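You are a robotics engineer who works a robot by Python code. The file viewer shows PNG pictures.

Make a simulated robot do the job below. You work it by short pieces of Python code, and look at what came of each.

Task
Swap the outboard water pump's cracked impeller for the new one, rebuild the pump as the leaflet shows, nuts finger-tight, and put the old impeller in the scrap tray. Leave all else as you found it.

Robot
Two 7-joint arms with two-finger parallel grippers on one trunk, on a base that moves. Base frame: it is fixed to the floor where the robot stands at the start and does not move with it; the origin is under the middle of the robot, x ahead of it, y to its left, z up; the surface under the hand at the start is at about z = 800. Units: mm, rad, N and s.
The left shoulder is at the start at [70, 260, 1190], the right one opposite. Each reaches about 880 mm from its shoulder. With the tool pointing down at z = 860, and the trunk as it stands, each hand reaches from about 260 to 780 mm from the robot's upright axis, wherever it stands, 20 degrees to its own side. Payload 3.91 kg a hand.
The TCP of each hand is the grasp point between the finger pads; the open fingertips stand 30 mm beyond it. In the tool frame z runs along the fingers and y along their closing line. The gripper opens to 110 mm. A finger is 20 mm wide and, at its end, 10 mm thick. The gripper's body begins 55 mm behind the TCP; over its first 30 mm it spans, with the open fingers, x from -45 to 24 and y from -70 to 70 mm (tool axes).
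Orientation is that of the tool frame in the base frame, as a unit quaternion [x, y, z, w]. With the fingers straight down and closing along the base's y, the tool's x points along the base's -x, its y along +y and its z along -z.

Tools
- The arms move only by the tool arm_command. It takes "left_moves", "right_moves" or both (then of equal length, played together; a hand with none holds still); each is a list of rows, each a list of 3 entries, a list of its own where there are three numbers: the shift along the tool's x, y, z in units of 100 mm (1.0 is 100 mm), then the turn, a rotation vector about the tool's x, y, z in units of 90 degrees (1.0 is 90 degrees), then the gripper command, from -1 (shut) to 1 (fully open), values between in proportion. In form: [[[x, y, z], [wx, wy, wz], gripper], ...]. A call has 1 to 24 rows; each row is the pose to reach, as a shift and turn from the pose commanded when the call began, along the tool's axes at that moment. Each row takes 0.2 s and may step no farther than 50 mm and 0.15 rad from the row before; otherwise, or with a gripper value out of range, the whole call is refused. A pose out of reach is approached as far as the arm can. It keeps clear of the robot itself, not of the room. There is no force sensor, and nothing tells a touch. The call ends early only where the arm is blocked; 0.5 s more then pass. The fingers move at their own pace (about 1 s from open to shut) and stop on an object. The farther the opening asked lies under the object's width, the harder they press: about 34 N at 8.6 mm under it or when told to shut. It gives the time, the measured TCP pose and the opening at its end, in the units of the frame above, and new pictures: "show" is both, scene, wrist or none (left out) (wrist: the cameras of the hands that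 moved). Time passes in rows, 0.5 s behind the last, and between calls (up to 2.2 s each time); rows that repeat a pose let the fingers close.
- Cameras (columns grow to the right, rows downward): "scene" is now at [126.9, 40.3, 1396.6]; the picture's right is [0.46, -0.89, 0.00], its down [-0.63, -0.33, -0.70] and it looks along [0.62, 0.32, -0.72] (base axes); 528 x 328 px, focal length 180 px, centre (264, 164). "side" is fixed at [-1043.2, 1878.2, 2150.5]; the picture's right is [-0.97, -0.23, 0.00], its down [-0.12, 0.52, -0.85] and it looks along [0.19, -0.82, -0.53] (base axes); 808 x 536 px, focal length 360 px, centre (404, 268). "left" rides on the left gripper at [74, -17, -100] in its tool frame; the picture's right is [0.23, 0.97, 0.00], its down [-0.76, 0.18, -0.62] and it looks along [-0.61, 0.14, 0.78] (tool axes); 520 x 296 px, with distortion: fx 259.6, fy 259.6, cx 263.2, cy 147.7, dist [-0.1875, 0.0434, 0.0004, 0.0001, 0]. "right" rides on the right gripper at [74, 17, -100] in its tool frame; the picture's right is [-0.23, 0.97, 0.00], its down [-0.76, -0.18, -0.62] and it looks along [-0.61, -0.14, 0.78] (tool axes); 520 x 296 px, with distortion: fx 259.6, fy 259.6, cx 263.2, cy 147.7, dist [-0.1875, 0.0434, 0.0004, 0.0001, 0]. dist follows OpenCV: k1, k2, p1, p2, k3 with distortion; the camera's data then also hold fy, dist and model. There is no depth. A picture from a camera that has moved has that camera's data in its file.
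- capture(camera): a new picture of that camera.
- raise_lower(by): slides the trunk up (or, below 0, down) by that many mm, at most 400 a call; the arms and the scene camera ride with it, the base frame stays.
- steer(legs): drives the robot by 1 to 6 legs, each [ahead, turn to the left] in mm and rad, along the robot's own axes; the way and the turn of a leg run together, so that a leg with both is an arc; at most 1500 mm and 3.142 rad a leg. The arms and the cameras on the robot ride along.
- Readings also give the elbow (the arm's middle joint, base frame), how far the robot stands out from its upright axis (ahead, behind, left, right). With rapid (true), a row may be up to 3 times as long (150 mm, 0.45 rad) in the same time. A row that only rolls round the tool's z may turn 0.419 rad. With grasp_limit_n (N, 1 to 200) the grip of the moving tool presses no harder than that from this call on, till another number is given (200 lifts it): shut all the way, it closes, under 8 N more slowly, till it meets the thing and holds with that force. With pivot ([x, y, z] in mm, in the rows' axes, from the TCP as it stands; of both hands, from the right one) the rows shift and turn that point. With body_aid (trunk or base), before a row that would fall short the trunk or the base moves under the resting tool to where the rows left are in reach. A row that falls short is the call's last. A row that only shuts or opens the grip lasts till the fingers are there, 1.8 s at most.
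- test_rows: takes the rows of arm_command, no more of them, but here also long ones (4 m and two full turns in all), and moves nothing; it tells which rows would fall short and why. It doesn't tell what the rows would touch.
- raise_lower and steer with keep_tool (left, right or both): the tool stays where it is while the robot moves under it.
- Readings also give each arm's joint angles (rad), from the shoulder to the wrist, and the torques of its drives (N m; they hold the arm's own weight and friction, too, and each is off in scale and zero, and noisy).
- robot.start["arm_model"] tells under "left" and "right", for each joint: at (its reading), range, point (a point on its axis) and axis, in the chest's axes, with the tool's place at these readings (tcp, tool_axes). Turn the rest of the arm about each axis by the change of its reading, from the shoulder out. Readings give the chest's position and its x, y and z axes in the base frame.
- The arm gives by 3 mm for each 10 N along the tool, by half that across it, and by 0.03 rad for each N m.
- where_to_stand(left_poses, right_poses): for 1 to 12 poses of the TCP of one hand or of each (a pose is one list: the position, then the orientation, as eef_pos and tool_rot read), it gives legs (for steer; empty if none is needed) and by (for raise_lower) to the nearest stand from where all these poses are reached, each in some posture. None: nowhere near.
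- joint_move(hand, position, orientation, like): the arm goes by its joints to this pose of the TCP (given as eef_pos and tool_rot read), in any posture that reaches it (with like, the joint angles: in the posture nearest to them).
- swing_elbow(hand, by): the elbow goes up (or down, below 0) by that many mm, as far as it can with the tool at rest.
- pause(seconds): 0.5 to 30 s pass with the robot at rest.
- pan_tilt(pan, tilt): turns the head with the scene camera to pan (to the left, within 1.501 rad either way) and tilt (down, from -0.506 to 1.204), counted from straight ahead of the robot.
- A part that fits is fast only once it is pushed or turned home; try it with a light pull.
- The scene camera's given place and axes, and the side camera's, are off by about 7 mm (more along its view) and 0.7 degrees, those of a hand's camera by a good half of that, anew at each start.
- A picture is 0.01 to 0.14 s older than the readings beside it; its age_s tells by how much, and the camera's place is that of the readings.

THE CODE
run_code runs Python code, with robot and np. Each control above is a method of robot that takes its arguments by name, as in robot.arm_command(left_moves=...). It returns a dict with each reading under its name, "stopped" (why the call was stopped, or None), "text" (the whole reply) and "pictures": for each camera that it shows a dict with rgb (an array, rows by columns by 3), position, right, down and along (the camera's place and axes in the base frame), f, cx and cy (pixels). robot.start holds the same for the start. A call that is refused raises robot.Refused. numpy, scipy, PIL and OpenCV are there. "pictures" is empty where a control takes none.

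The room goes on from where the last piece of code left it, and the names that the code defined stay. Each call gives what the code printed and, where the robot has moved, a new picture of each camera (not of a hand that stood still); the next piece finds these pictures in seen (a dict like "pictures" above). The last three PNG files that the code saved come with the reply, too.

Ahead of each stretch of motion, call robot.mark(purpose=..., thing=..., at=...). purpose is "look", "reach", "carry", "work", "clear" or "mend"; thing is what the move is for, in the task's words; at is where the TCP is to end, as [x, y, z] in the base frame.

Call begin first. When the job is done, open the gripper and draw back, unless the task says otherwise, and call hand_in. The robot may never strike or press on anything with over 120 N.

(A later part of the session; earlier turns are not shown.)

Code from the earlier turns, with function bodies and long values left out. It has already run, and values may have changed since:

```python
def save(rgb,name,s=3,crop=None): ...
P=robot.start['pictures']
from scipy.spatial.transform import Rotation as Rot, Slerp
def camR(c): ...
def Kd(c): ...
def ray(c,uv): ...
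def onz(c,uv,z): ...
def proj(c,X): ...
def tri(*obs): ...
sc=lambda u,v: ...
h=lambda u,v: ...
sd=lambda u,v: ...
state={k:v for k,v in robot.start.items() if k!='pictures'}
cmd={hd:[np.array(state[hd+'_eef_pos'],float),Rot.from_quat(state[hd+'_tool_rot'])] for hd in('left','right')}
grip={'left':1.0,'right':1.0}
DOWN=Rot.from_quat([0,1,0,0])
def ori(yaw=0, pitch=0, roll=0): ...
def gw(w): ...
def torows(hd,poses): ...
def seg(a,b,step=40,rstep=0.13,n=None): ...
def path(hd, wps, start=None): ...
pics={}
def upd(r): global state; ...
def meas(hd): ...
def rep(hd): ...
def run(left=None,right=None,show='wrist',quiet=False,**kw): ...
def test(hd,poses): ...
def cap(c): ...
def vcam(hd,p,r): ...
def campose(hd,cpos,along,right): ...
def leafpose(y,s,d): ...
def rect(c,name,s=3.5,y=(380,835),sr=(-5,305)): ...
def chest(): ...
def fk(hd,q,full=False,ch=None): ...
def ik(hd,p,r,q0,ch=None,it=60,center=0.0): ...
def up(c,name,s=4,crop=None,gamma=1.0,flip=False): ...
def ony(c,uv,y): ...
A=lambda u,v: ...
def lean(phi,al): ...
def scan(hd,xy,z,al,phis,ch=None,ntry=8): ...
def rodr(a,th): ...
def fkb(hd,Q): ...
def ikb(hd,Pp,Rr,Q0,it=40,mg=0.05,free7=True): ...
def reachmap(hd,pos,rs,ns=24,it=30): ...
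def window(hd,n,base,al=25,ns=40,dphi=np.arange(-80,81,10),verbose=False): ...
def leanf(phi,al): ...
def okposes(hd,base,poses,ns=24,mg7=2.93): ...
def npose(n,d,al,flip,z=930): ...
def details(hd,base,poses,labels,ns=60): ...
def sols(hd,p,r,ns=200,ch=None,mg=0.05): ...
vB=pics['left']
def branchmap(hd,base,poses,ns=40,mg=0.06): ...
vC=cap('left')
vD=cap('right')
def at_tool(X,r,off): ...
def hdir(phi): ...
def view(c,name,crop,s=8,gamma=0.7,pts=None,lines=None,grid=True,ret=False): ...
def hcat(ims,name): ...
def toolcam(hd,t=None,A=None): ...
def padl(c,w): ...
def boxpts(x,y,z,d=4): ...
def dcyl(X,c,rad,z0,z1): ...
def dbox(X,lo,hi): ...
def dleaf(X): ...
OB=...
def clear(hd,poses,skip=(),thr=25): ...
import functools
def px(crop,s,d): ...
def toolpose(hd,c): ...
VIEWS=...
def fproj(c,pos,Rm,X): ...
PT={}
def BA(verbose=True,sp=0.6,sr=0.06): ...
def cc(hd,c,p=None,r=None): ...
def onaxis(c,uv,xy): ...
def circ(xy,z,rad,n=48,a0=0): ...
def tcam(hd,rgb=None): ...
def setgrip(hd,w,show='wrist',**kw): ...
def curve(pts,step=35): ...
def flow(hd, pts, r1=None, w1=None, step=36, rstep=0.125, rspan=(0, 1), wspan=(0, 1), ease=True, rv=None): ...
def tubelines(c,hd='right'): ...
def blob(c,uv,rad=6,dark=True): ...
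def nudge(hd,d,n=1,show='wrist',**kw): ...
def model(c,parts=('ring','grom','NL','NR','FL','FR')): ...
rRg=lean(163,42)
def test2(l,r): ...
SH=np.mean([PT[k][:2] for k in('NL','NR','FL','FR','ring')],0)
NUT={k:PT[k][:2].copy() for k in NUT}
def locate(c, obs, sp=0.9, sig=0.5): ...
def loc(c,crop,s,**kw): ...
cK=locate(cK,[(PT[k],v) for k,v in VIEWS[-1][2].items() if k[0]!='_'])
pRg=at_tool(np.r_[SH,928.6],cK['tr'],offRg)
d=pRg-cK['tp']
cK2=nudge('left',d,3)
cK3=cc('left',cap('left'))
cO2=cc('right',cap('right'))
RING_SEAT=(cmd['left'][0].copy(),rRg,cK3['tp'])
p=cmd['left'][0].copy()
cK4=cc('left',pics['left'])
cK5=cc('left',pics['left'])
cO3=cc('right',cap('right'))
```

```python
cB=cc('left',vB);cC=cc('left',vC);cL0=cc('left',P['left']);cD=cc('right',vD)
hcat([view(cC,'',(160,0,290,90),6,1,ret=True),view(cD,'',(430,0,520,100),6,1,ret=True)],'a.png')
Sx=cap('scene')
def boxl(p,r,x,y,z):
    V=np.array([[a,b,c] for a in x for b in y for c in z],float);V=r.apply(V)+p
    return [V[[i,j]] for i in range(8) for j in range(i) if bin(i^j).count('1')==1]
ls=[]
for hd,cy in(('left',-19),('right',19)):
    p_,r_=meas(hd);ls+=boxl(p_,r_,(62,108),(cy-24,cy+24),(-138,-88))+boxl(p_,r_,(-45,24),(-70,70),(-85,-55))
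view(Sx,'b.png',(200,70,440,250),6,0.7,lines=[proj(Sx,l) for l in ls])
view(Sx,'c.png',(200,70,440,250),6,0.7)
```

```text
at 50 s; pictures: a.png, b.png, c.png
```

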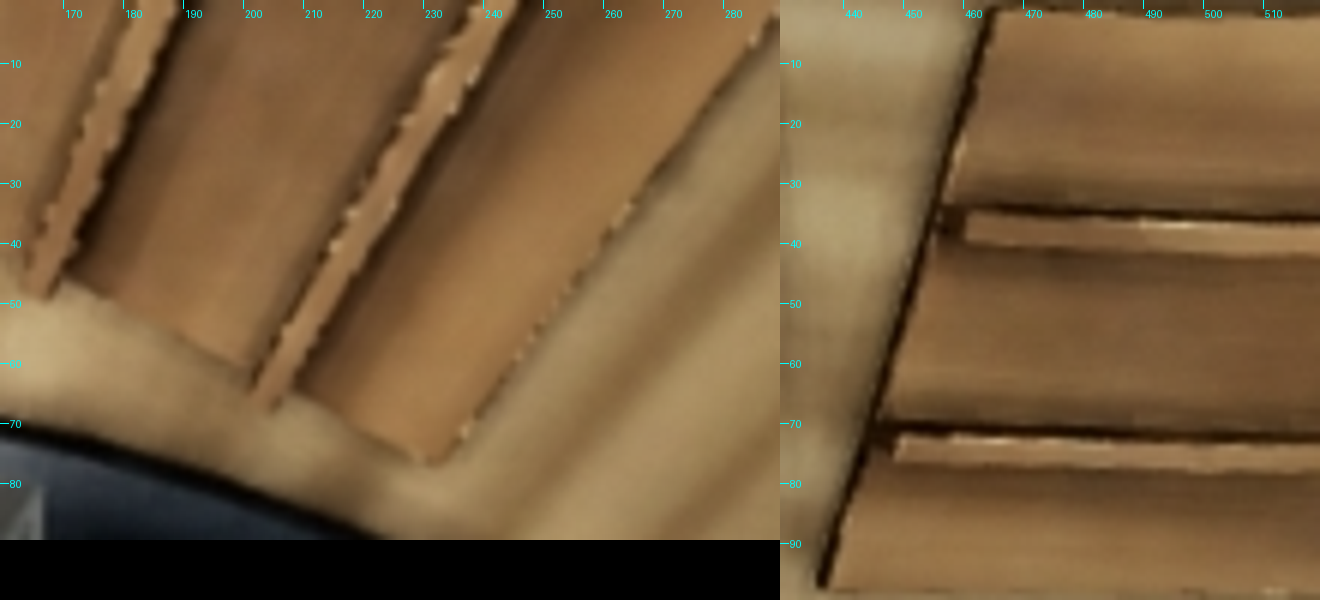

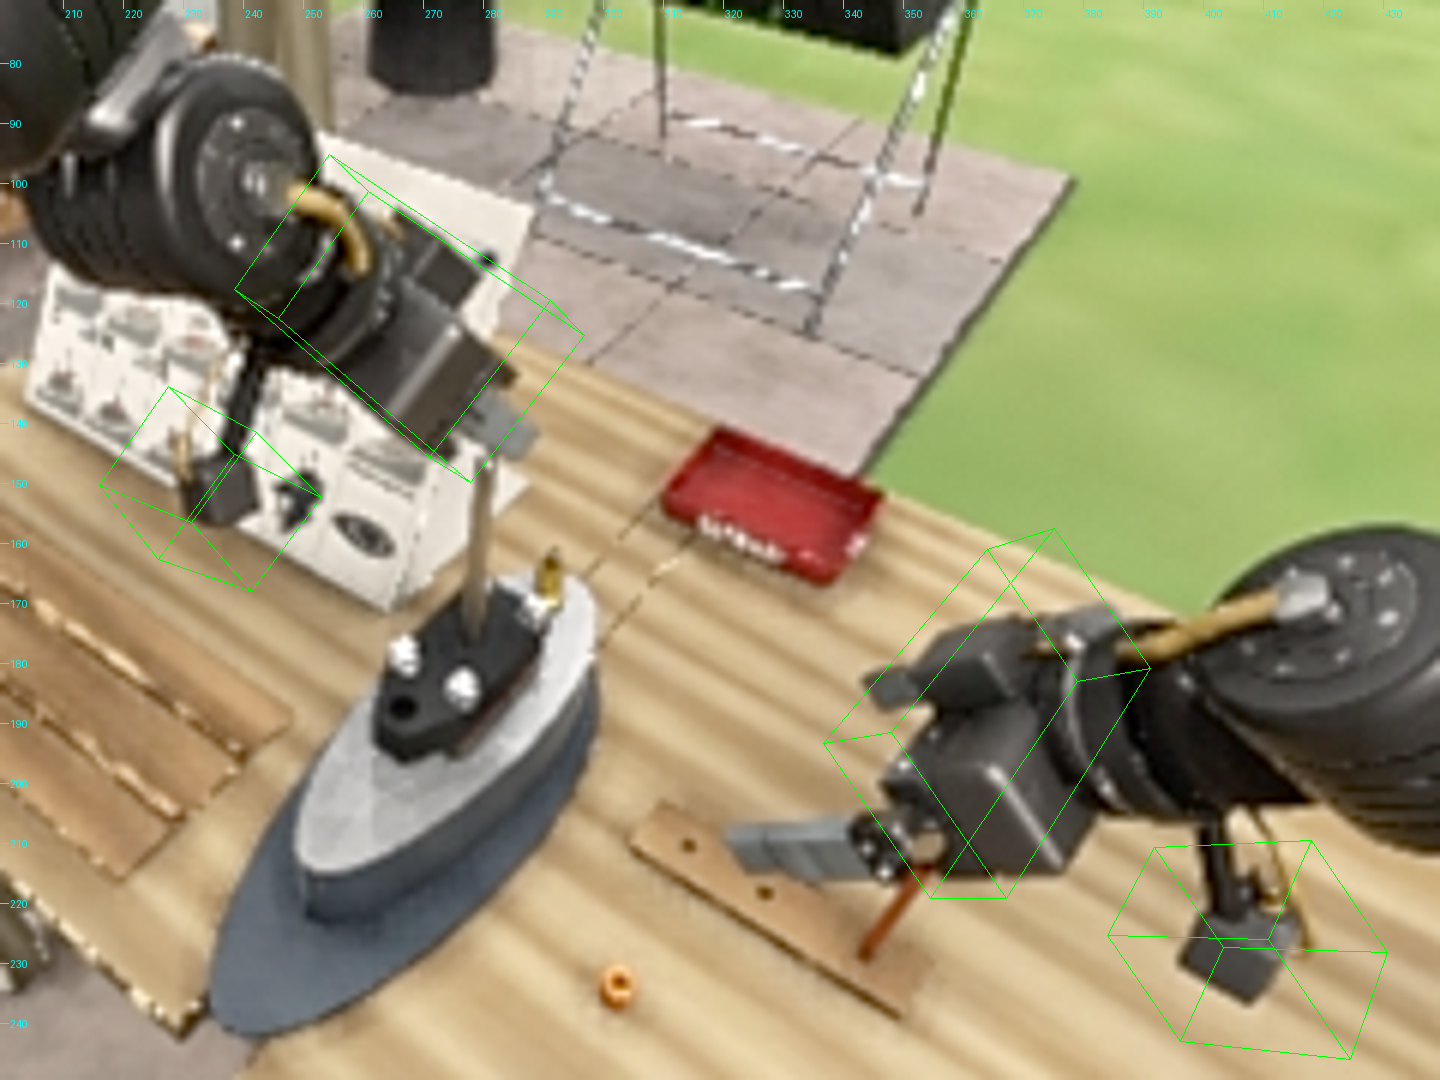

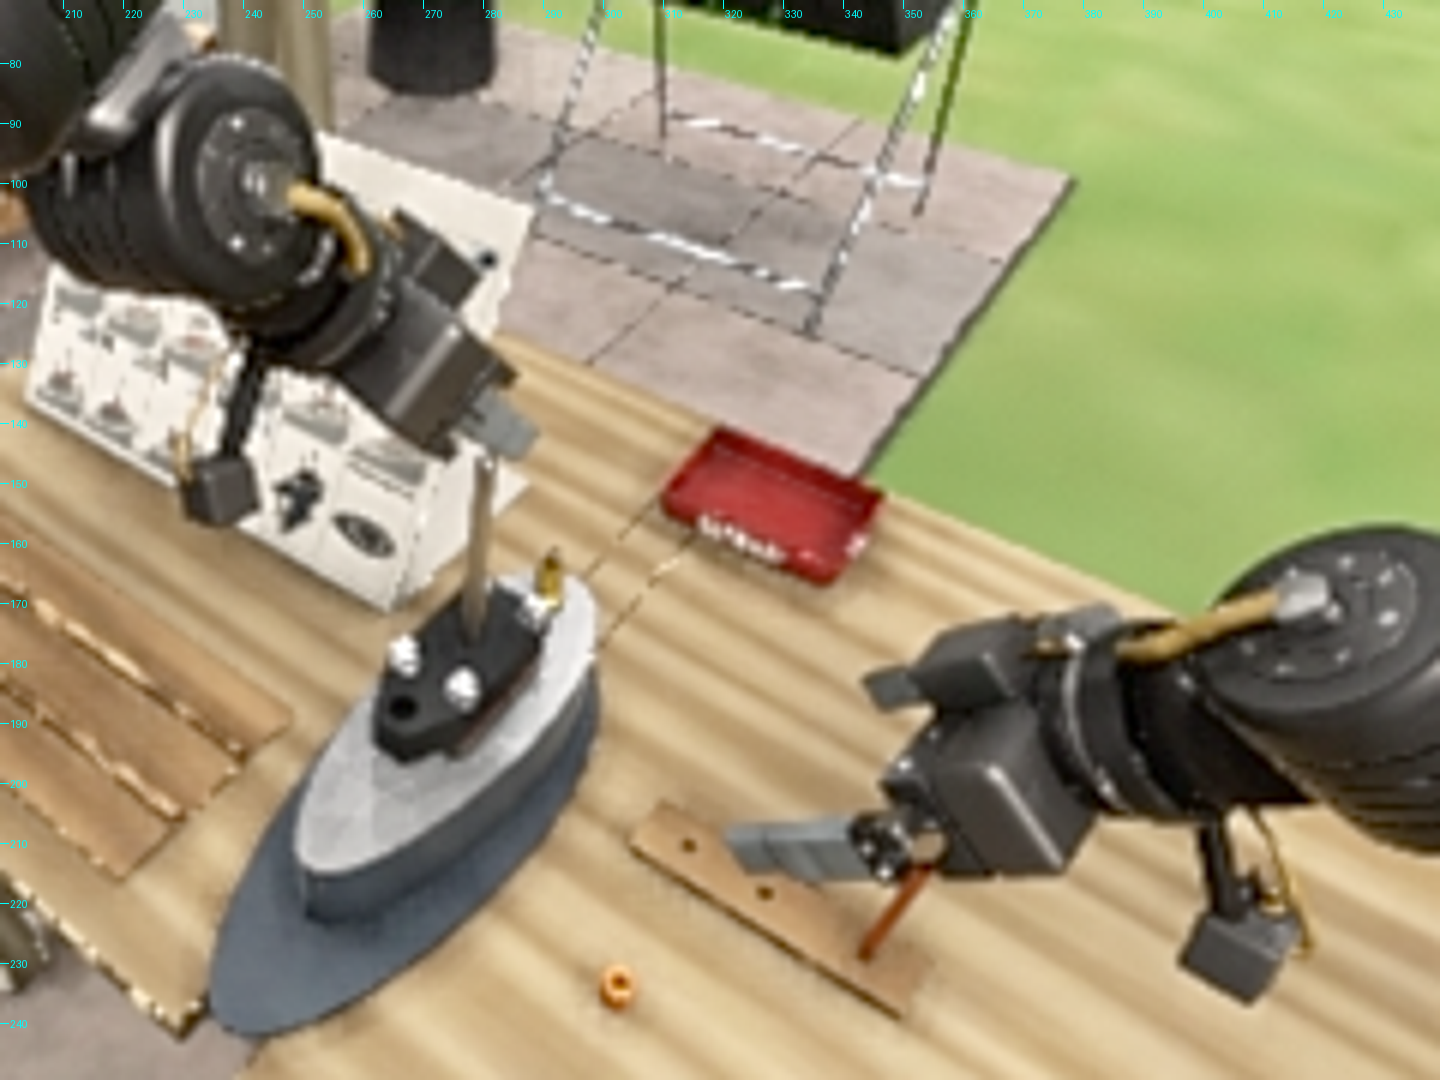

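```python
a=px((160,0),6,dict(r1=(40,297),r2=(262,410),c=(435,465)));b=px((430,0),6,dict(r1=(966-780,226),r2=(897-780,447),c=(828-780,588)))
for k in a: print(k,tri((cC,a[k]),(cD,b[k])))
def handpts(hd,w):
    o={};f=[]
    for s in(-1,1):
        for (z0,z1,t) in((8,30,10.5),(-20,8,15.5),(-55,-20,17)):
            b=boxpts((-10,10),(w/2,w/2+t),(z0,z1),2.0);b[:,1]*=s;f.append(b)
    o['fing']=np.vstack(f)
    o['body']=np.vstack([boxpts((-45,24),(-72,72),(-85,-55),3),boxpts((-46,28),(-72,72),(-108,-85),4)])
    cy=-19 if hd=='left' else 19
    o['cam']=np.vstack([boxpts((62,102),(cy-18,cy+18),(-130,-90),4),boxpts((30,80),(cy*0.5-14,cy*0.5+14),(-150,-112),5)])
    a=np.linspace(0,2*np.pi,40);o['wrist']=np.array([[50*np.cos(t),50*np.sin(t),z] for t in a for z in np.arange(-240,-111,8)])
    return o
handpts=functools.lru_cache(None)(handpts)
OB['board']=lambda X:np.minimum(dbox(X,[345,392,795],[507,760,806]),np.minimum(dbox(X,[388,392,795],[400,760,816]),dbox(X,[455,392,795],[467,760,816])))
OB['table']=lambda X:X[:,2]-799
del OB['ring']
RPARK=np.array([585,455,799.3]);pRp=RING_SEAT[0]+RPARK-np.r_[SH,926]
p=cmd['left'][0]
ps=flow('left',[p+[0,90,0],pRp+[-10,0,90],pRp+[0,0,2.5]])
print(len(ps),clear('left',ps,thr=20),test('left',ps))
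robot.mark(purpose='carry',thing='white ring',at=list(map(float,pRp)))
run(left=ps);cL=cc('left',pics['left']);print(cL['tp']-RING_SEAT[2]+np.r_[SH,926])
view(cL,'a.png',(200,50,330,160),7)
```

```text
r1 (array([397.28, 389.94, 817.3 ]), [0.68, 0.68])
r2 (array([456.6 , 389.29, 818.04]), [0.45, 0.45])
c (array([503.76, 389.98, 807.74]), [0.42, 0.42])
12 {('fing', 'shaft'): (10.4, 0), ('fing', 'table'): (4.0, 11), ('cam', 'board'): (19.1, 11)} every row is in reach
left t 53.4 pos [571.  457.1 832.8] err [-2.04 -1.36  0.79] rerr(deg) [-0.1  -0.06  0.21] w 26.3 q [ 1.26  1.11 -1.78  1.83 -0.37 -0.32  1.55] tau [15.18  3.97  8.49  1.12  1.58  0.23  0.  ] stopped None
[583.36 452.54 802.9 ]
at 53 s; pictures: scene, left, side, a.png
```

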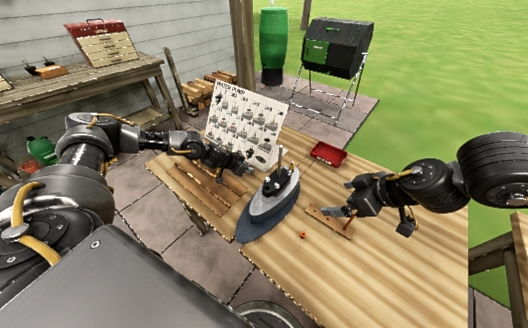

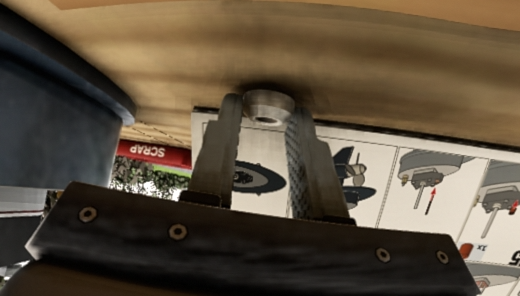

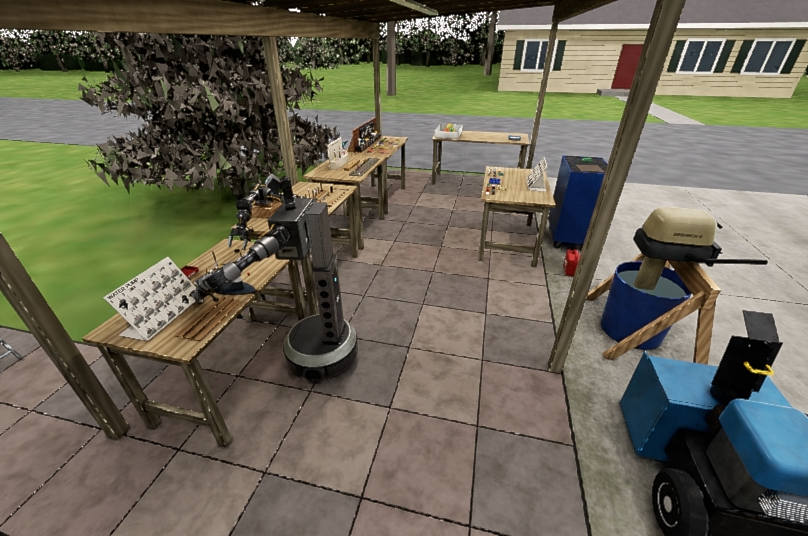

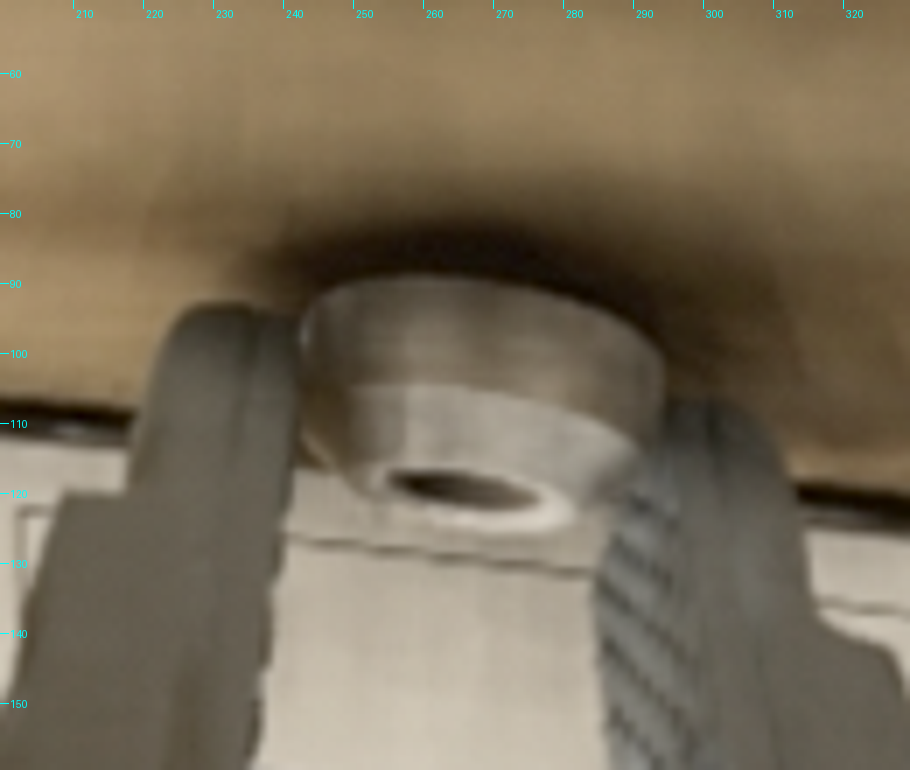

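```python
cL2=nudge('left',[0,0,-3.2],2)
RING_PARK=(cmd['left'][0].copy(),rRg,cL2['tp'])
robot.mark(purpose='clear',thing='white ring',at=list(map(float,cmd['left'][0])))
setgrip('left',40);cL3=cc('left',cap('left'))
hcat([view(cL2,'',(210,60,320,150),7,ret=True),view(cL3,'',(210,60,320,150),7,ret=True)],'a.png')
OB['ringP']=lambda X:dcyl(X,RPARK,14,799,811)
def nutpose(xy,z,phi,al,flip=False,x0=4.0):
    r=(leanf if flip else lean)(phi,al);return at_tool(np.r_[xy,z],r,[-x0 if flip else x0,0,30]),r
for n,wins in(('NL',[(60,180),(90,210),(120,240)]),('NR',[(120,240),(180,300)]),('FL',[(0,120),(-60,60)]),('FR',[(-60,60),(-120,0)])):
  for al,fl in((20,1),(25,1),(25,0),(32,0),(38,0)):
    for w in wins:
        ps=[nutpose(NUT[n],930.8,f,al,fl)+(gw(22),) for f in np.linspace(w[0],w[1],13)]
        c=clear('left',ps,skip=(n,'hous','table'),thr=12);print(n,al,fl,w,{k:v[0] for k,v in c.items()})
```

```text
left t 54.2 pos [572.6 457.2 829.8] err [-0.44 -1.26  0.99] rerr(deg) [-0.1  -0.06  0.21] w 26.3 q [ 1.26  1.11 -1.78  1.82 -0.36 -0.32  1.55] tau [14.23  3.06  8.21  0.48  1.7   0.32 -0.1 ] stopped None
left t 54.8 pos [572.8 457.3 829.5] err [-0.24 -1.16  0.69] rerr(deg) [-0.1  -0.06  0.21] w 40.4 q [ 1.26  1.11 -1.78  1.82 -0.36 -0.32  1.55] tau [14.46  3.44  8.19  0.81  1.67  0.28 -0.07] stopped None
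NL 20 1 (60, 180) {('fing', 'shaft'): 7.5, ('body', 'shaft'): -3.5, ('cam', 'shaft'): 3.1, ('fing', 'NR'): 7.0}
NL 20 1 (90, 210) {('fing', 'shaft'): 9.9, ('cam', 'shaft'): 3.1, ('fing', 'NR'): 7.0}
NL 20 1 (120, 240) {('cam', 'shaft'): 5.9, ('fing', 'NR'): 7.0, ('fing', 'shaft'): 7.8, ('body', 'shaft'): -2.7}
NL 25 1 (60, 180) {('fing', 'shaft'): 8.4, ('body', 'shaft'): 4.2, ('cam', 'shaft'): 4.4, ('fing', 'NR'): 7.3}
NL 25 1 (90, 210) {('fing', 'shaft'): 10.1, ('cam', 'shaft'): 6.3, ('fing', 'NR'): 7.3}
NL 25 1 (120, 240) {('fing', 'NR'): 7.3, ('fing', 'shaft'): 8.5, ('body', 'shaft'): 5.0}
NL 25 0 (60, 180) {('fing', 'shaft'): 8.4, ('body', 'shaft'): -5.1, ('fing', 'NR'): 7.3}
NL 25 0 (90, 210) {('fing', 'shaft'): 10.1, ('body', 'shaft'): 5.7, ('fing', 'NR'): 7.3}
NL 25 0 (120, 240) {('fing', 'NR'): 7.3, ('fing', 'shaft'): 8.5, ('body', 'shaft'): -5.1}
NL 32 0 (60, 180) {('fing', 'shaft'): 8.6, ('body', 'shaft'): -2.8, ('fing', 'NR'): 8.2}
NL 32 0 (90, 210) {('fing', 'shaft'): 10.5, ('fing', 'NR'): 8.2}
NL 32 0 (120, 240) {('fing', 'NR'): 8.2, ('fing', 'shaft'): 8.6, ('body', 'shaft'): -2.0}
NL 38 0 (60, 180) {('fing', 'shaft'): 8.7, ('body', 'shaft'): 7.3, ('fing', 'NR'): 9.1}
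NL 38 0 (90, 210) {('fing', 'shaft'): 11.0, ('fing', 'NR'): 7.2}
NL 38 0 (120, 240) {('fing', 'NR'): 7.2, ('fing', 'shaft'): 8.9, ('body', 'shaft'): 8.2}
NR 20 1 (120, 240) {('fing', 'shaft'): 7.6, ('body', 'shaft'): -2.1, ('cam', 'shaft'): 3.1, ('fing', 'NL'): 7.0}
NR 20 1 (180, 300) {('fing', 'NL'): 7.0, ('cam', 'shaft'): 6.0, ('fing', 'shaft'): 7.0, ('body', 'shaft'): -3.8}
NR 25 1 (120, 240) {('fing', 'shaft'): 8.2, ('body', 'shaft'): 5.6, ('cam', 'shaft'): 4.4, ('fing', 'NL'): 7.3}
NR 25 1 (180, 300) {('fing', 'NL'): 7.3, ('fing', 'shaft'): 8.0, ('body', 'shaft'): 3.7}
NR 25 0 (120, 240) {('fing', 'shaft'): 8.2, ('body', 'shaft'): -5.0, ('fing', 'NL'): 7.3}
NR 25 0 (180, 300) {('fing', 'NL'): 7.3, ('fing', 'shaft'): 8.0, ('body', 'shaft'): -4.8}
NR 32 0 (120, 240) {('fing', 'shaft'): 8.2, ('body', 'shaft'): -1.4, ('fing', 'NL'): 8.2}
NR 32 0 (180, 300) {('fing', 'NL'): 8.2, ('fing', 'shaft'): 8.2, ('body', 'shaft'): -3.1}
NR 38 0 (120, 240) {('fing', 'shaft'): 8.6, ('body', 'shaft'): 8.7, ('fing', 'NL'): 7.2}
NR 38 0 (180, 300) {('fing', 'NL'): 9.1, ('fing', 'shaft'): 8.2, ('body', 'shaft'): 6.8}
FL 20 1 (0, 120) {('fing', 'FR'): 6.6, ('cam', 'shaft'): 6.2, ('fing', 'shaft'): 7.2, ('body', 'shaft'): -4.2}
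FL 20 1 (-60, 60) {('fing', 'shaft'): 7.9, ('body', 'shaft'): -1.8, ('cam', 'shaft'): 3.1, ('fing', 'FR'): 6.6}
FL 25 1 (0, 120) {('fing', 'FR'): 7.0, ('fing', 'shaft'): 8.3, ('body', 'shaft'): 3.3}
FL 25 1 (-60, 60) {('fing', 'shaft'): 8.5, ('body', 'shaft'): 5.9, ('cam', 'shaft'): 4.4, ('fing', 'FR'): 7.0}
FL 25 0 (0, 120) {('fing', 'FR'): 7.0, ('fing', 'shaft'): 8.3, ('body', 'shaft'): -4.9}
FL 25 0 (-60, 60) {('fing', 'shaft'): 8.5, ('body', 'shaft'): -4.9, ('fing', 'FR'): 7.0}
FL 32 0 (0, 120) {('fing', 'FR'): 7.9, ('fing', 'shaft'): 8.5, ('body', 'shaft'): -3.6}
FL 32 0 (-60, 60) {('fing', 'shaft'): 8.5, ('body', 'shaft'): -1.1, ('fing', 'FR'): 7.9}
FL 38 0 (0, 120) {('fing', 'FR'): 8.8, ('cam', 'leaf'): -2.3, ('fing', 'shaft'): 8.5, ('body', 'shaft'): 6.4}
FL 38 0 (-60, 60) {('fing', 'shaft'): 9.0, ('fing', 'FR'): 7.0, ('body', 'shaft'): 9.1, ('cam', 'leaf'): -2.3}
FR 20 1 (-60, 60) {('cam', 'shaft'): 5.9, ('fing', 'FL'): 6.7, ('fing', 'shaft'): 7.4, ('body', 'shaft'): -2.5}
FR 20 1 (-120, 0) {('fing', 'shaft'): 7.1, ('body', 'shaft'): -3.3, ('cam', 'shaft'): 3.1, ('fing', 'FL'): 6.7}
FR 25 1 (-60, 60) {('fing', 'FL'): 7.0, ('fing', 'shaft'): 8.1, ('body', 'shaft'): 5.1}
FR 25 1 (-120, 0) {('fing', 'shaft'): 8.0, ('body', 'shaft'): 4.2, ('cam', 'shaft'): 4.4, ('fing', 'FL'): 7.0}
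FR 25 0 (-60, 60) {('fing', 'FL'): 7.0, ('fing', 'shaft'): 8.1, ('body', 'shaft'): -5.0}
FR 25 0 (-120, 0) {('fing', 'shaft'): 8.0, ('body', 'shaft'): -4.7, ('fing', 'FL'): 7.0}
FR 32 0 (-60, 60) {('fing', 'FL'): 7.8, ('fing', 'shaft'): 8.2, ('body', 'shaft'): -1.8}
FR 32 0 (-120, 0) {('fing', 'shaft'): 8.2, ('body', 'shaft'): -2.7, ('fing', 'FL'): 7.8}
FR 38 0 (-60, 60) {('fing', 'FL'): 6.9, ('fing', 'shaft'): 8.5, ('body', 'shaft'): 8.2}
FR 38 0 (-120, 0) {('fing', 'shaft'): 8.3, ('body', 'shaft'): 7.3, ('fing', 'FL'): 8.7}
at 55 s; pictures: scene, left, side, a.png
```

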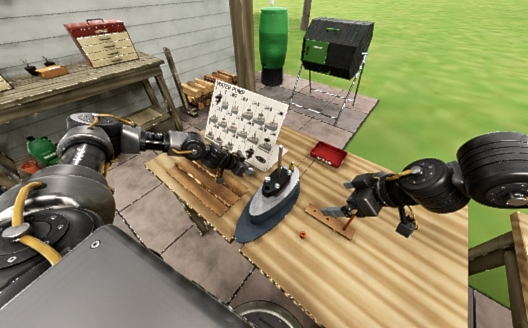

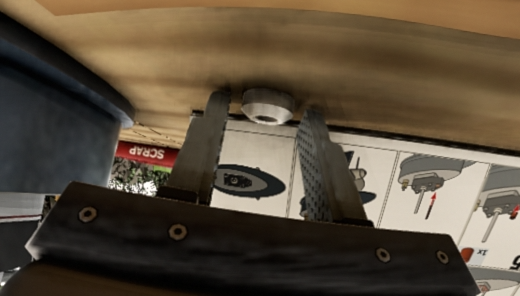

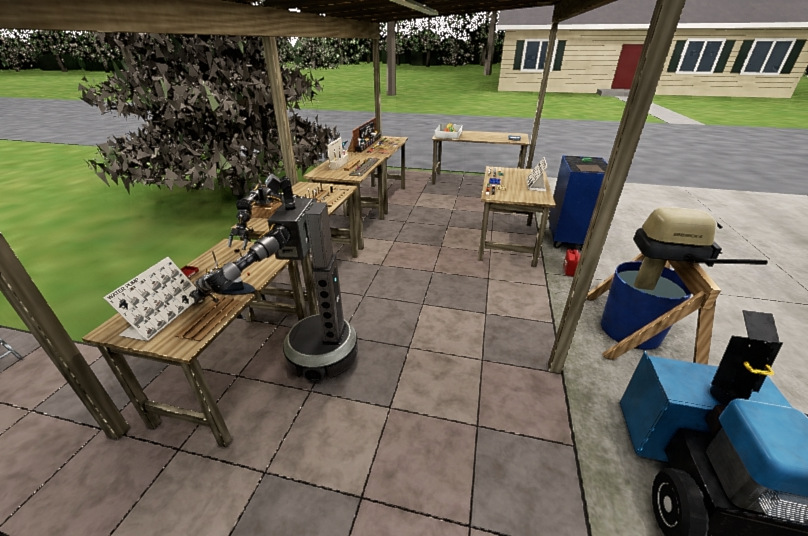

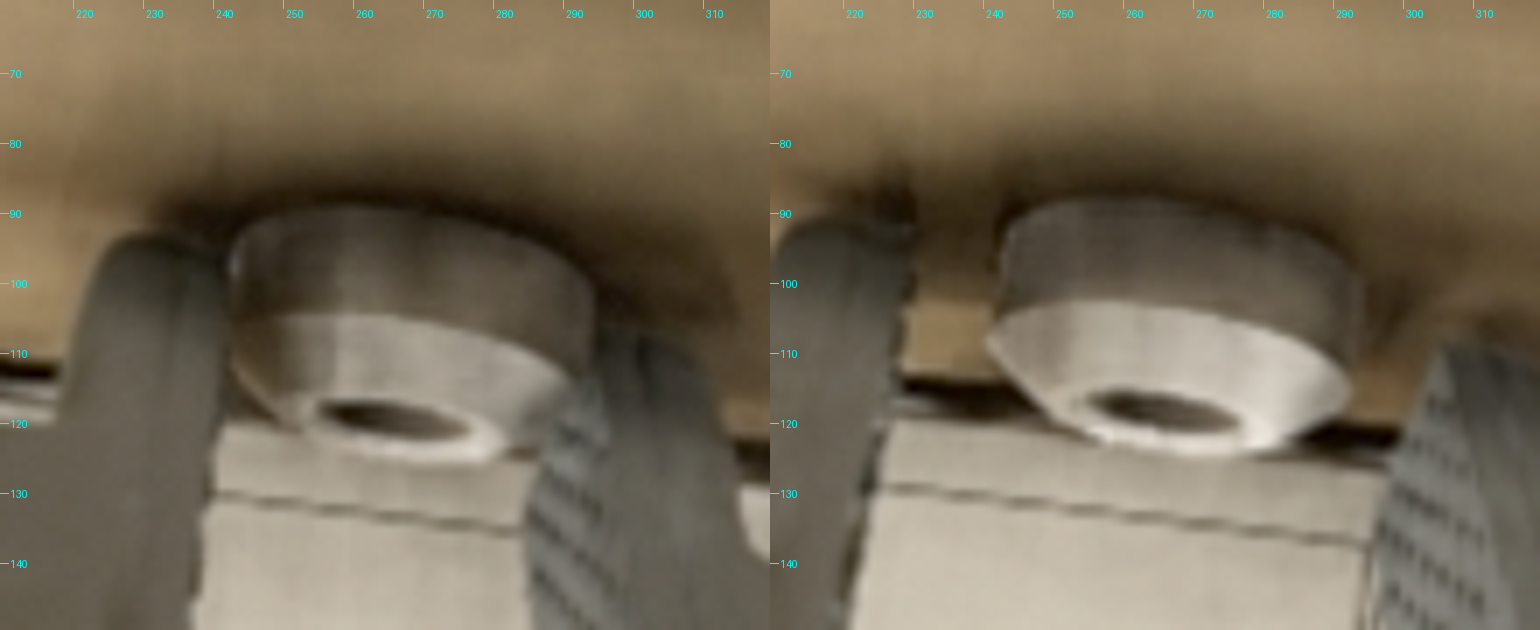

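```python
def decomp(r,lo=-335):
    z=-r.apply([0,0,1]);al=np.arccos(np.clip(z[2],-1,1));ph=np.arctan2(z[1],z[0]);tv=al*np.array([np.cos(ph),np.sin(ph)])
    ps_=np.degrees((Rot.from_rotvec([-tv[1],tv[0],0]).inv()*r*DOWN.inv()).as_rotvec()[2]);return tv,(ps_-lo)%360+lo
def compo(tv,psi): return Rot.from_rotvec([-tv[1],tv[0],0])*Rot.from_euler('z',psi,degrees=True)*DOWN
def turnf(hd,r1,lo=None):
    lo=(-335 if hd=='left' else -325) if lo is None else lo
    (t0,s0),(t1,s1)=decomp(cmd[hd][1],lo),decomp(r1,lo)
    return lambda a:compo(t0+(t1-t0)*a,s0+(s1-s0)*a)
def go(hd,pts,r1,w1=None,**kw):
    return flow(hd,pts,r1,w1,rv=turnf(hd,r1),rstep=kw.pop('rstep',0.145),**kw)
AL=26;X0=5.5;ZN=930.3
WIN={'NL':(90,210,1),'NR':(150,270,1),'FL':(-30,90,0),'FR':(-90,30,0)}
def npz(n,phi,z,d=(0,0)): return nutpose(NUT[n]+np.array(d),z,phi,AL,WIN[n][2],X0)
def sparse(ps,k=24):
    if len(ps)<=k: return ps
    return [ps[i] for i in np.linspace(0,len(ps)-1,k).round().astype(int)]
pN,rN=npz('NL',90,ZN);p=cmd['left'][0]
ps=go('left',[p+[-8,0,50],[500,450,985],pN+[0,45,42],pN+[0,0,16]],rN,23,rspan=(0.08,0.9),wspan=(0.2,0.8))
print(len(ps),clear('left',ps,thr=25))
st=[npz('NL',f,ZN)+(0,) for f in np.linspace(90,210,7)]
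print(test('left',sparse(ps,16)+st))
```

```text
33 {('fing', 'table'): (18.6, 0), ('fing', 'ringP'): (8.4, 0), ('fing', 'shaft'): (9.1, 32), ('fing', 'NL'): (10.1, 32), ('fing', 'hous'): (18.3, 32), ('body', 'shaft'): (24.9, 32), ('cam', 'shaft'): (21.6, 32)}
left hand would fall short: row 12, 13, 14, 15, 16, 17, 18, 19, 20, 21 (row 12: joint 7 at its end (1 is at the shoulder); short by 7.0 mm and 2.374 rad; another posture of the arm reaches the last pose; with body_aid the robot looks for a place from which the rows are in reach)
at 55 s; pictures: scene, side
```

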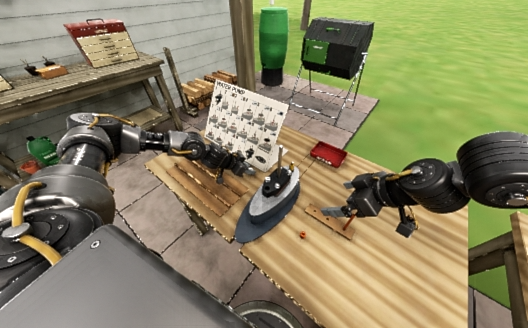

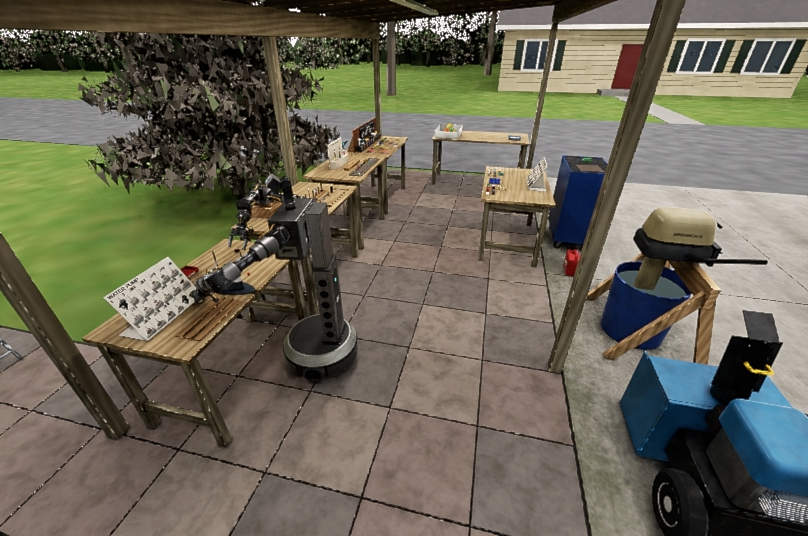

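```python
def torows(hd,poses):
    p0,r0=cmd[hd];out=[];prev=np.zeros(3)
    for p,r,g in poses:
        v=(r0.inv()*r).as_rotvec();n=np.linalg.norm(v)
        if n>1e-6:
            v=min([v/n*(n+2*np.pi*k) for k in(-1,0,1)],key=lambda a:np.linalg.norm(a-prev))
        prev=v
        out.append([list(map(float,r0.inv().apply(np.array(p)-p0)/100)),list(map(float,v/(np.pi/2))),float(g)])
    return out
print(test('left',sparse(ps,16)+st))
```

```text
every row is in reach
at 55 s; pictures: scene, side
```

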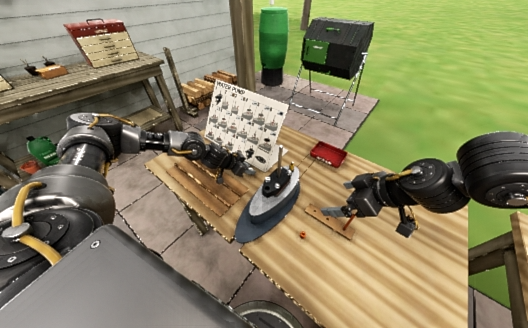

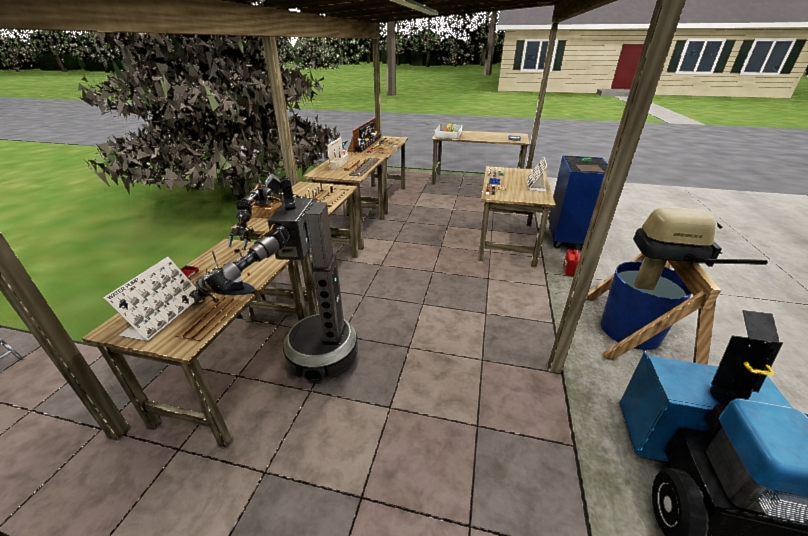

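```python
robot.mark(purpose='reach',thing='near left nut',at=list(map(float,pN)))
run(left=ps);cM=cc('left',pics['left']);cO4=cc('right',cap('right'))
view(cM,'a.png',(170,0,400,150),7,lines=model(cM,('NL','NR','FL','FR'))+padl(tcam('left'),state['left_grip_width']))
view(cO4,'b.png',(245,85,395,215),8)
```

```text
left t 62.8 pos [513.  305.7 976.7] err [ 2.91 -1.71  1.03] rerr(deg) [-0.09  0.41 -0.01] w 23.1 q [ 1.82  0.81 -1.88  1.94 -1.    0.37 -2.1 ] tau [18.29 -2.57  8.43 -1.15  1.13  0.54 -0.07] stopped None
at 63 s; pictures: scene, left, side, a.png, b.png
```

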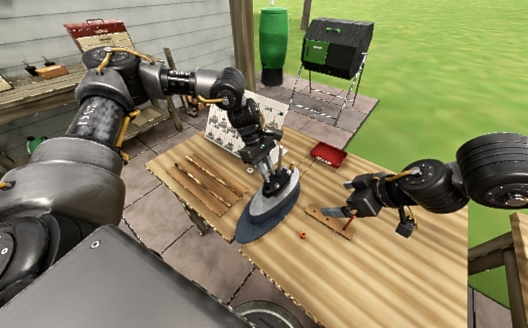

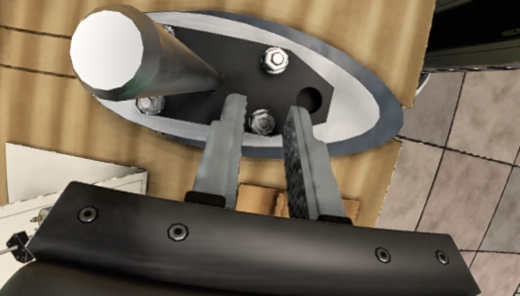

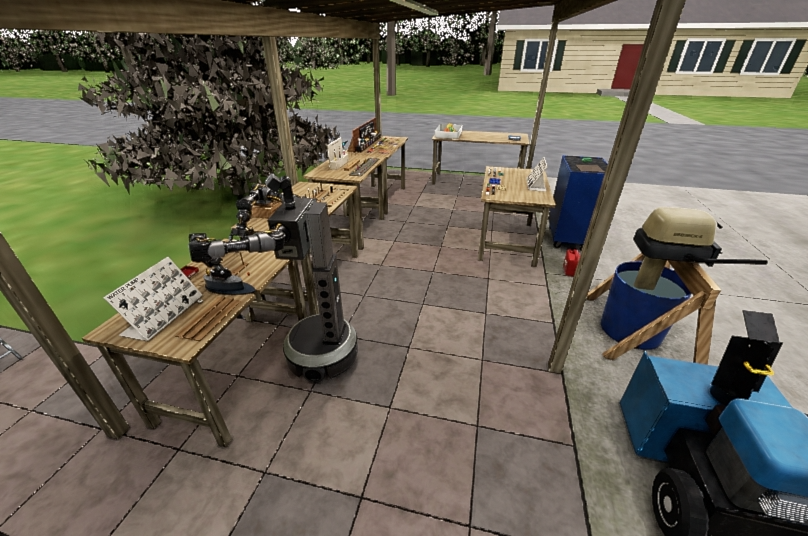

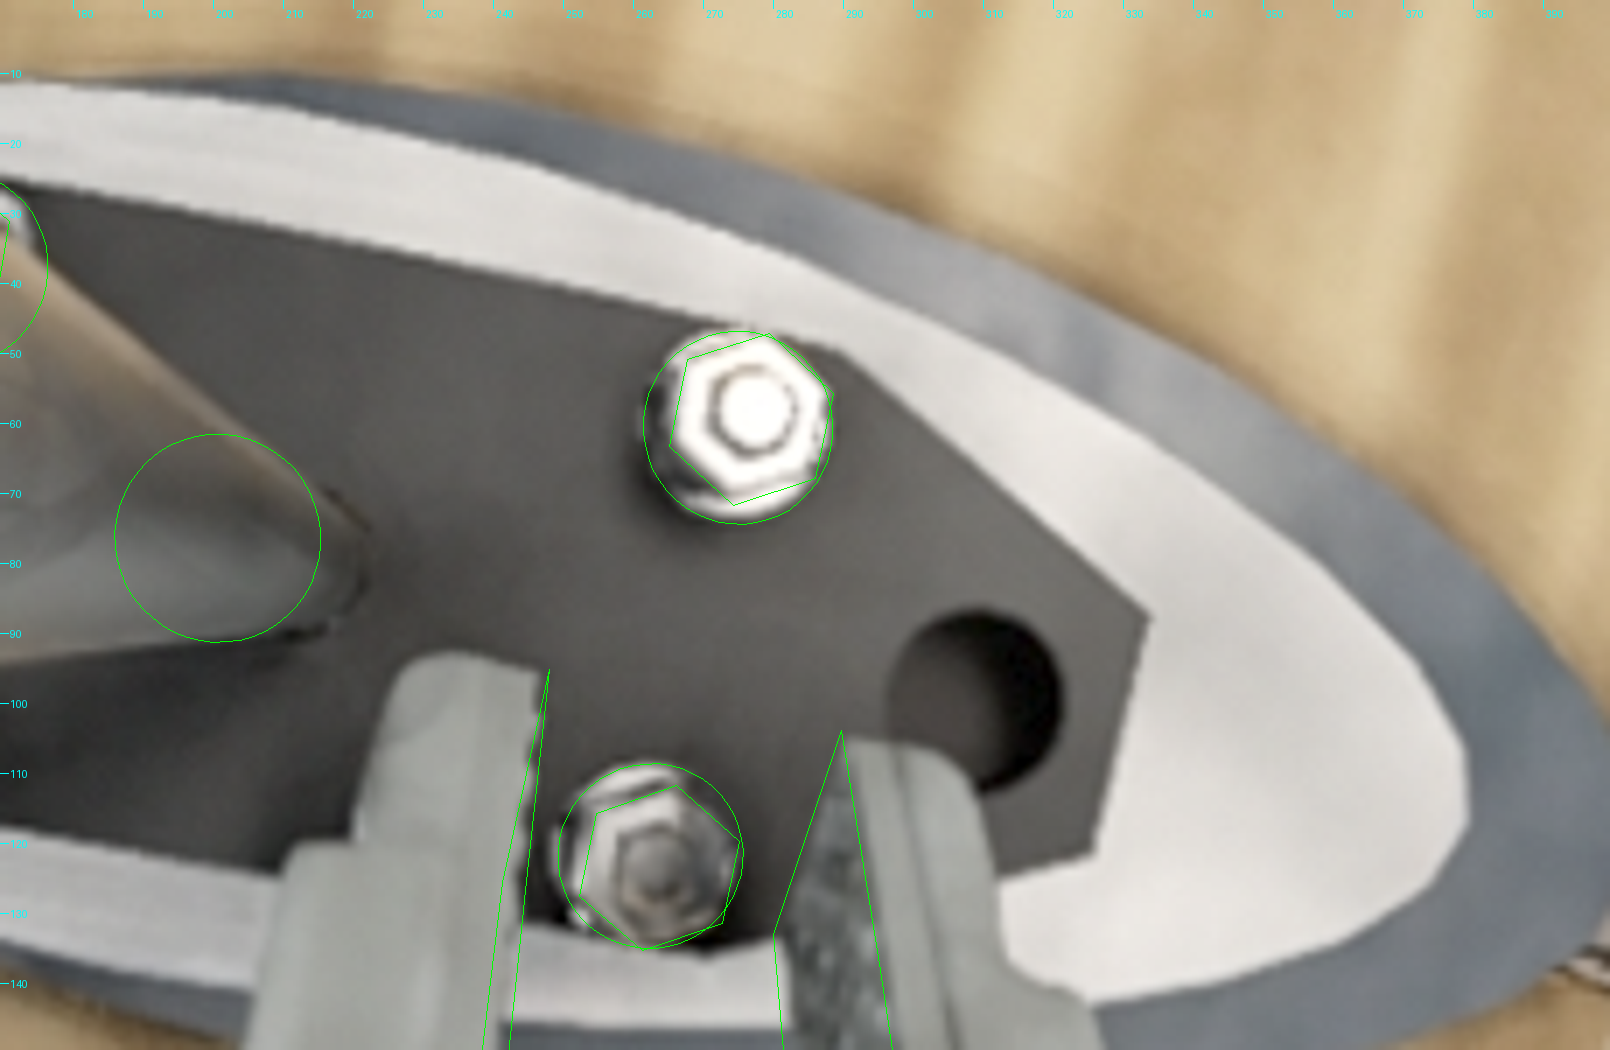

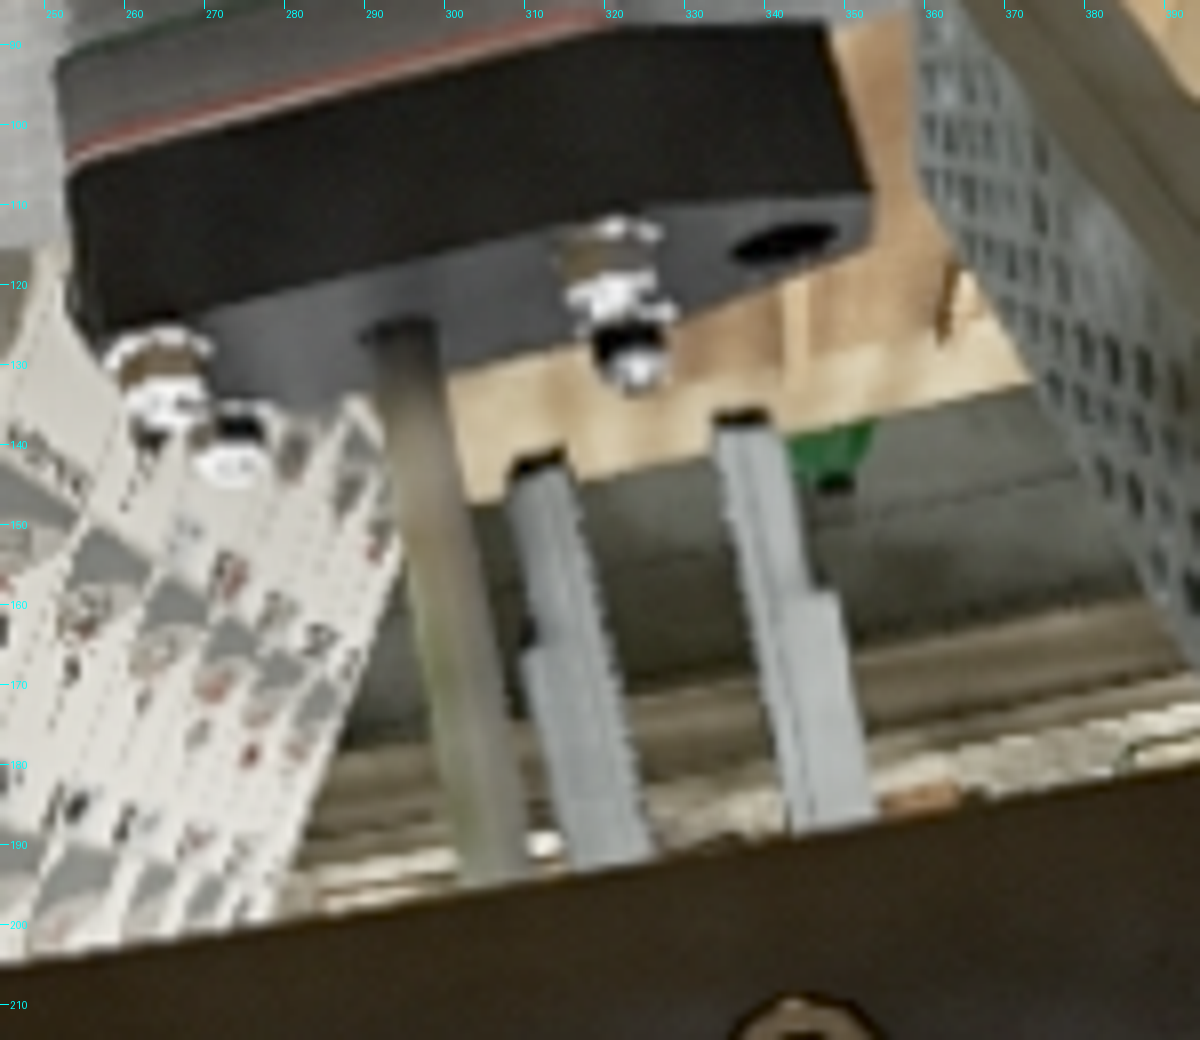

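```python
VIEWS.append(('left',cM['raw'],px((170,0),7,dict(NR=(750,411),NL=(657,867),ntr=(1152,615),ntl=(1095,853)))))
BA(sp=0.7)
SH=np.mean([PT[k][:2] for k in('NL','NR','FL','FR','ring')],0);NUT={k:PT[k][:2].copy() for k in NUT};GR=PT['grom'][:2].copy();H3=PT['h3'].copy()
cM=locate(cM,[(PT[k],v) for k,v in VIEWS[-1][2].items()])
print('shaft top',onaxis(cM,(106,51),SH),cM['position'])
pN,rN=npz('NL',90,ZN)
def tippt(c,n): return c['tp']+c['tr'].apply([-X0 if WIN[n][2] else X0,0,30])
d=np.r_[NUT['NL'],ZN]-tippt(cM,'NL');print(d)
```

```text
fing left [ 0.03 -0.15  0.35  0.16  0.42  0.31 -0.63 -0.12 -0.38 -0.42]
fing right [-0.14  0.11  0.14  0.1  -0.04  0.34  0.   -0.36]
0 right [-0.48 -0.35 -1.08 -0.02  0.01 -0.  ] {'_ring': [0.6]}
1 left [ 0.21  0.08  0.09 -0.01 -0.   -0.  ] {}
2 left [ 0.62 -0.16 -0.1  -0.01  0.01  0.01] {}
3 left [-0.42  0.09  0.61  0.01 -0.01  0.01] {'NR': [0.8, 0.4], 'FL': [-0.0, 0.9], 'ring': [0.0, -0.6], 'nbl': [-0.1, -0.9], '_grom': [-0.8]}
4 left [ 0.09 -0.26  0.3  -0.03  0.02 -0.  ] {'rod': [0.1, -0.8]}
5 right [ 0.21  0.07  0.82  0.02 -0.01 -0.02] {}
6 right [-0.1   0.31 -0.11  0.01  0.01  0.01] {}
7 right [-0.02  0.26  0.25  0.01  0.   -0.  ] {}
8 right [-0.35 -0.4  -0.75 -0.   -0.01  0.  ] {}
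9 right [ 0.63 -0.28 -0.16 -0.   -0.01 -0.  ] {}
10 left [-0.15  0.42  0.24  0.01 -0.02  0.  ] {'NR': [0.1, -0.6]}
11 left [-0.19  0.21 -0.27  0.    0.   -0.  ] {}
cal {'left': array([-0.01, -0.65,  5.58, -0.19, -0.2 ,  0.05]), 'right': array([-1.31,  0.45,  1.6 ,  0.18,  0.23,  0.19])} fing [-0.84 -0.38  0.5 ] sd [0.51 0.36 0.86 0.13 0.12 0.08 0.51 0.47 0.89 0.15 0.14 0.09 0.72 0.11 0.31]
FL [582.1  298.37 935.28] [0.48 0.47 0.62]
FR [581.41 259.05 935.49] [0.5  0.49 0.62]
NL [510.18 299.23 935.39] [0.33 0.35 0.58]
NR [510.3  259.44 935.51] [0.33 0.38 0.58]
grom [482.38 279.37 936.32] [0.34 0.37 0.6 ]
h1 [576.12 129.4  811.46] [0.71 0.75 1.03]
h2 [576.02  79.51 811.61] [0.69 0.75 1.01]
h3 [575.8   19.69 811.63] [0.68 0.74 1.01]
imp [ 748.3  -150.59  808.83] [4.59 9.85 3.9 ]
lbr [617.35 393.23 806.12] [1.45 0.99 2.35]
nbl [467.7  291.2  896.42] [0.41 0.44 0.67]
nbr [467.51 267.55 896.18] [0.47 0.57 0.72]
ntl [467.61 291.07 926.12] [0.39 0.39 0.63]
ntr [467.62 267.65 926.2 ] [0.38 0.39 0.61]
ring [545.85 278.94 934.1 ] [0.36 0.39 0.6 ]
rod [637.47 278.87 923.62] [0.73 0.52 0.71]
tubetop [ 482.38  278.65 1025.66] [0.47 0.57 0.77]
locate [-0.21  0.21 -0.33] res [ 0.   0.2  0.1 -0.3 -0.  -0.1 -0.1  0.1]
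shaft top (array([ 545.99,  279.24, 1063.51]), np.float64(0.23089034913238923)) [ 530.58  280.66 1093.35]
[ -1.96   1.47 -16.49]
at 63 s; pictures: none, as the robot has not moved
```

```python
CORR={'NL':{90:np.array([-1.96,1.47,-0.5])}}
def corr(n,phi):
    ks=sorted(CORR[n]);V=np.array([CORR[n][k] for k in ks]);return np.array([np.interp(phi,ks,V[:,i]) for i in range(3)])
def nrow(n,phi,z,w):
    p,r=npz(n,phi,z);return (p+corr(n,phi),r,gw(w))
a=nrow('NL',90,ZN,23)
run(left=seg((cmd['left'][0],cmd['left'][1],grip['left']),a,n=3));cM2=cc('left',pics['left'])
robot.mark(purpose='work',thing='near left nut',at=list(map(float,npz('NL',210,ZN)[0])))
setgrip('left',0);cM3=cc('left',cap('left'));cO5=cc('right',cap('right'))
print(tippt(cM2,'NL'),tippt(cM3,'NL'))
hcat([view(cM2,'',(220,30,320,150),7,lines=model(cM2,('NL','NR')),ret=True),view(cM3,'',(220,30,320,150),7,ret=True)],'a.png')
view(cO5,'b.png',(295,100,355,150),16)
```

```text
left t 63.8 pos [507.3 308.8 959.6] err [-0.92 -0.11  0.43] rerr(deg) [ 0.01  0.32 -0.07] w 23.1 q [ 1.8   0.81 -1.92  1.95 -0.97  0.34 -2.12] tau [17.6  -3.14  7.91 -0.82  1.09  0.55 -0.03] stopped None
left t 64.8 pos [510.5 308.5 959.4] err [ 2.28 -0.41  0.23] rerr(deg) [-0.17  0.02  0.08] w 14.0 q [ 1.8   0.82 -1.91  1.95 -0.96  0.33 -2.12] tau [16.75 -3.23  7.27  0.51  0.44  1.3   0.02] stopped None
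[507.23 299.37 930.37] [510.25 300.43 930.09]
at 65 s; pictures: scene, left, side, a.png, b.png
```

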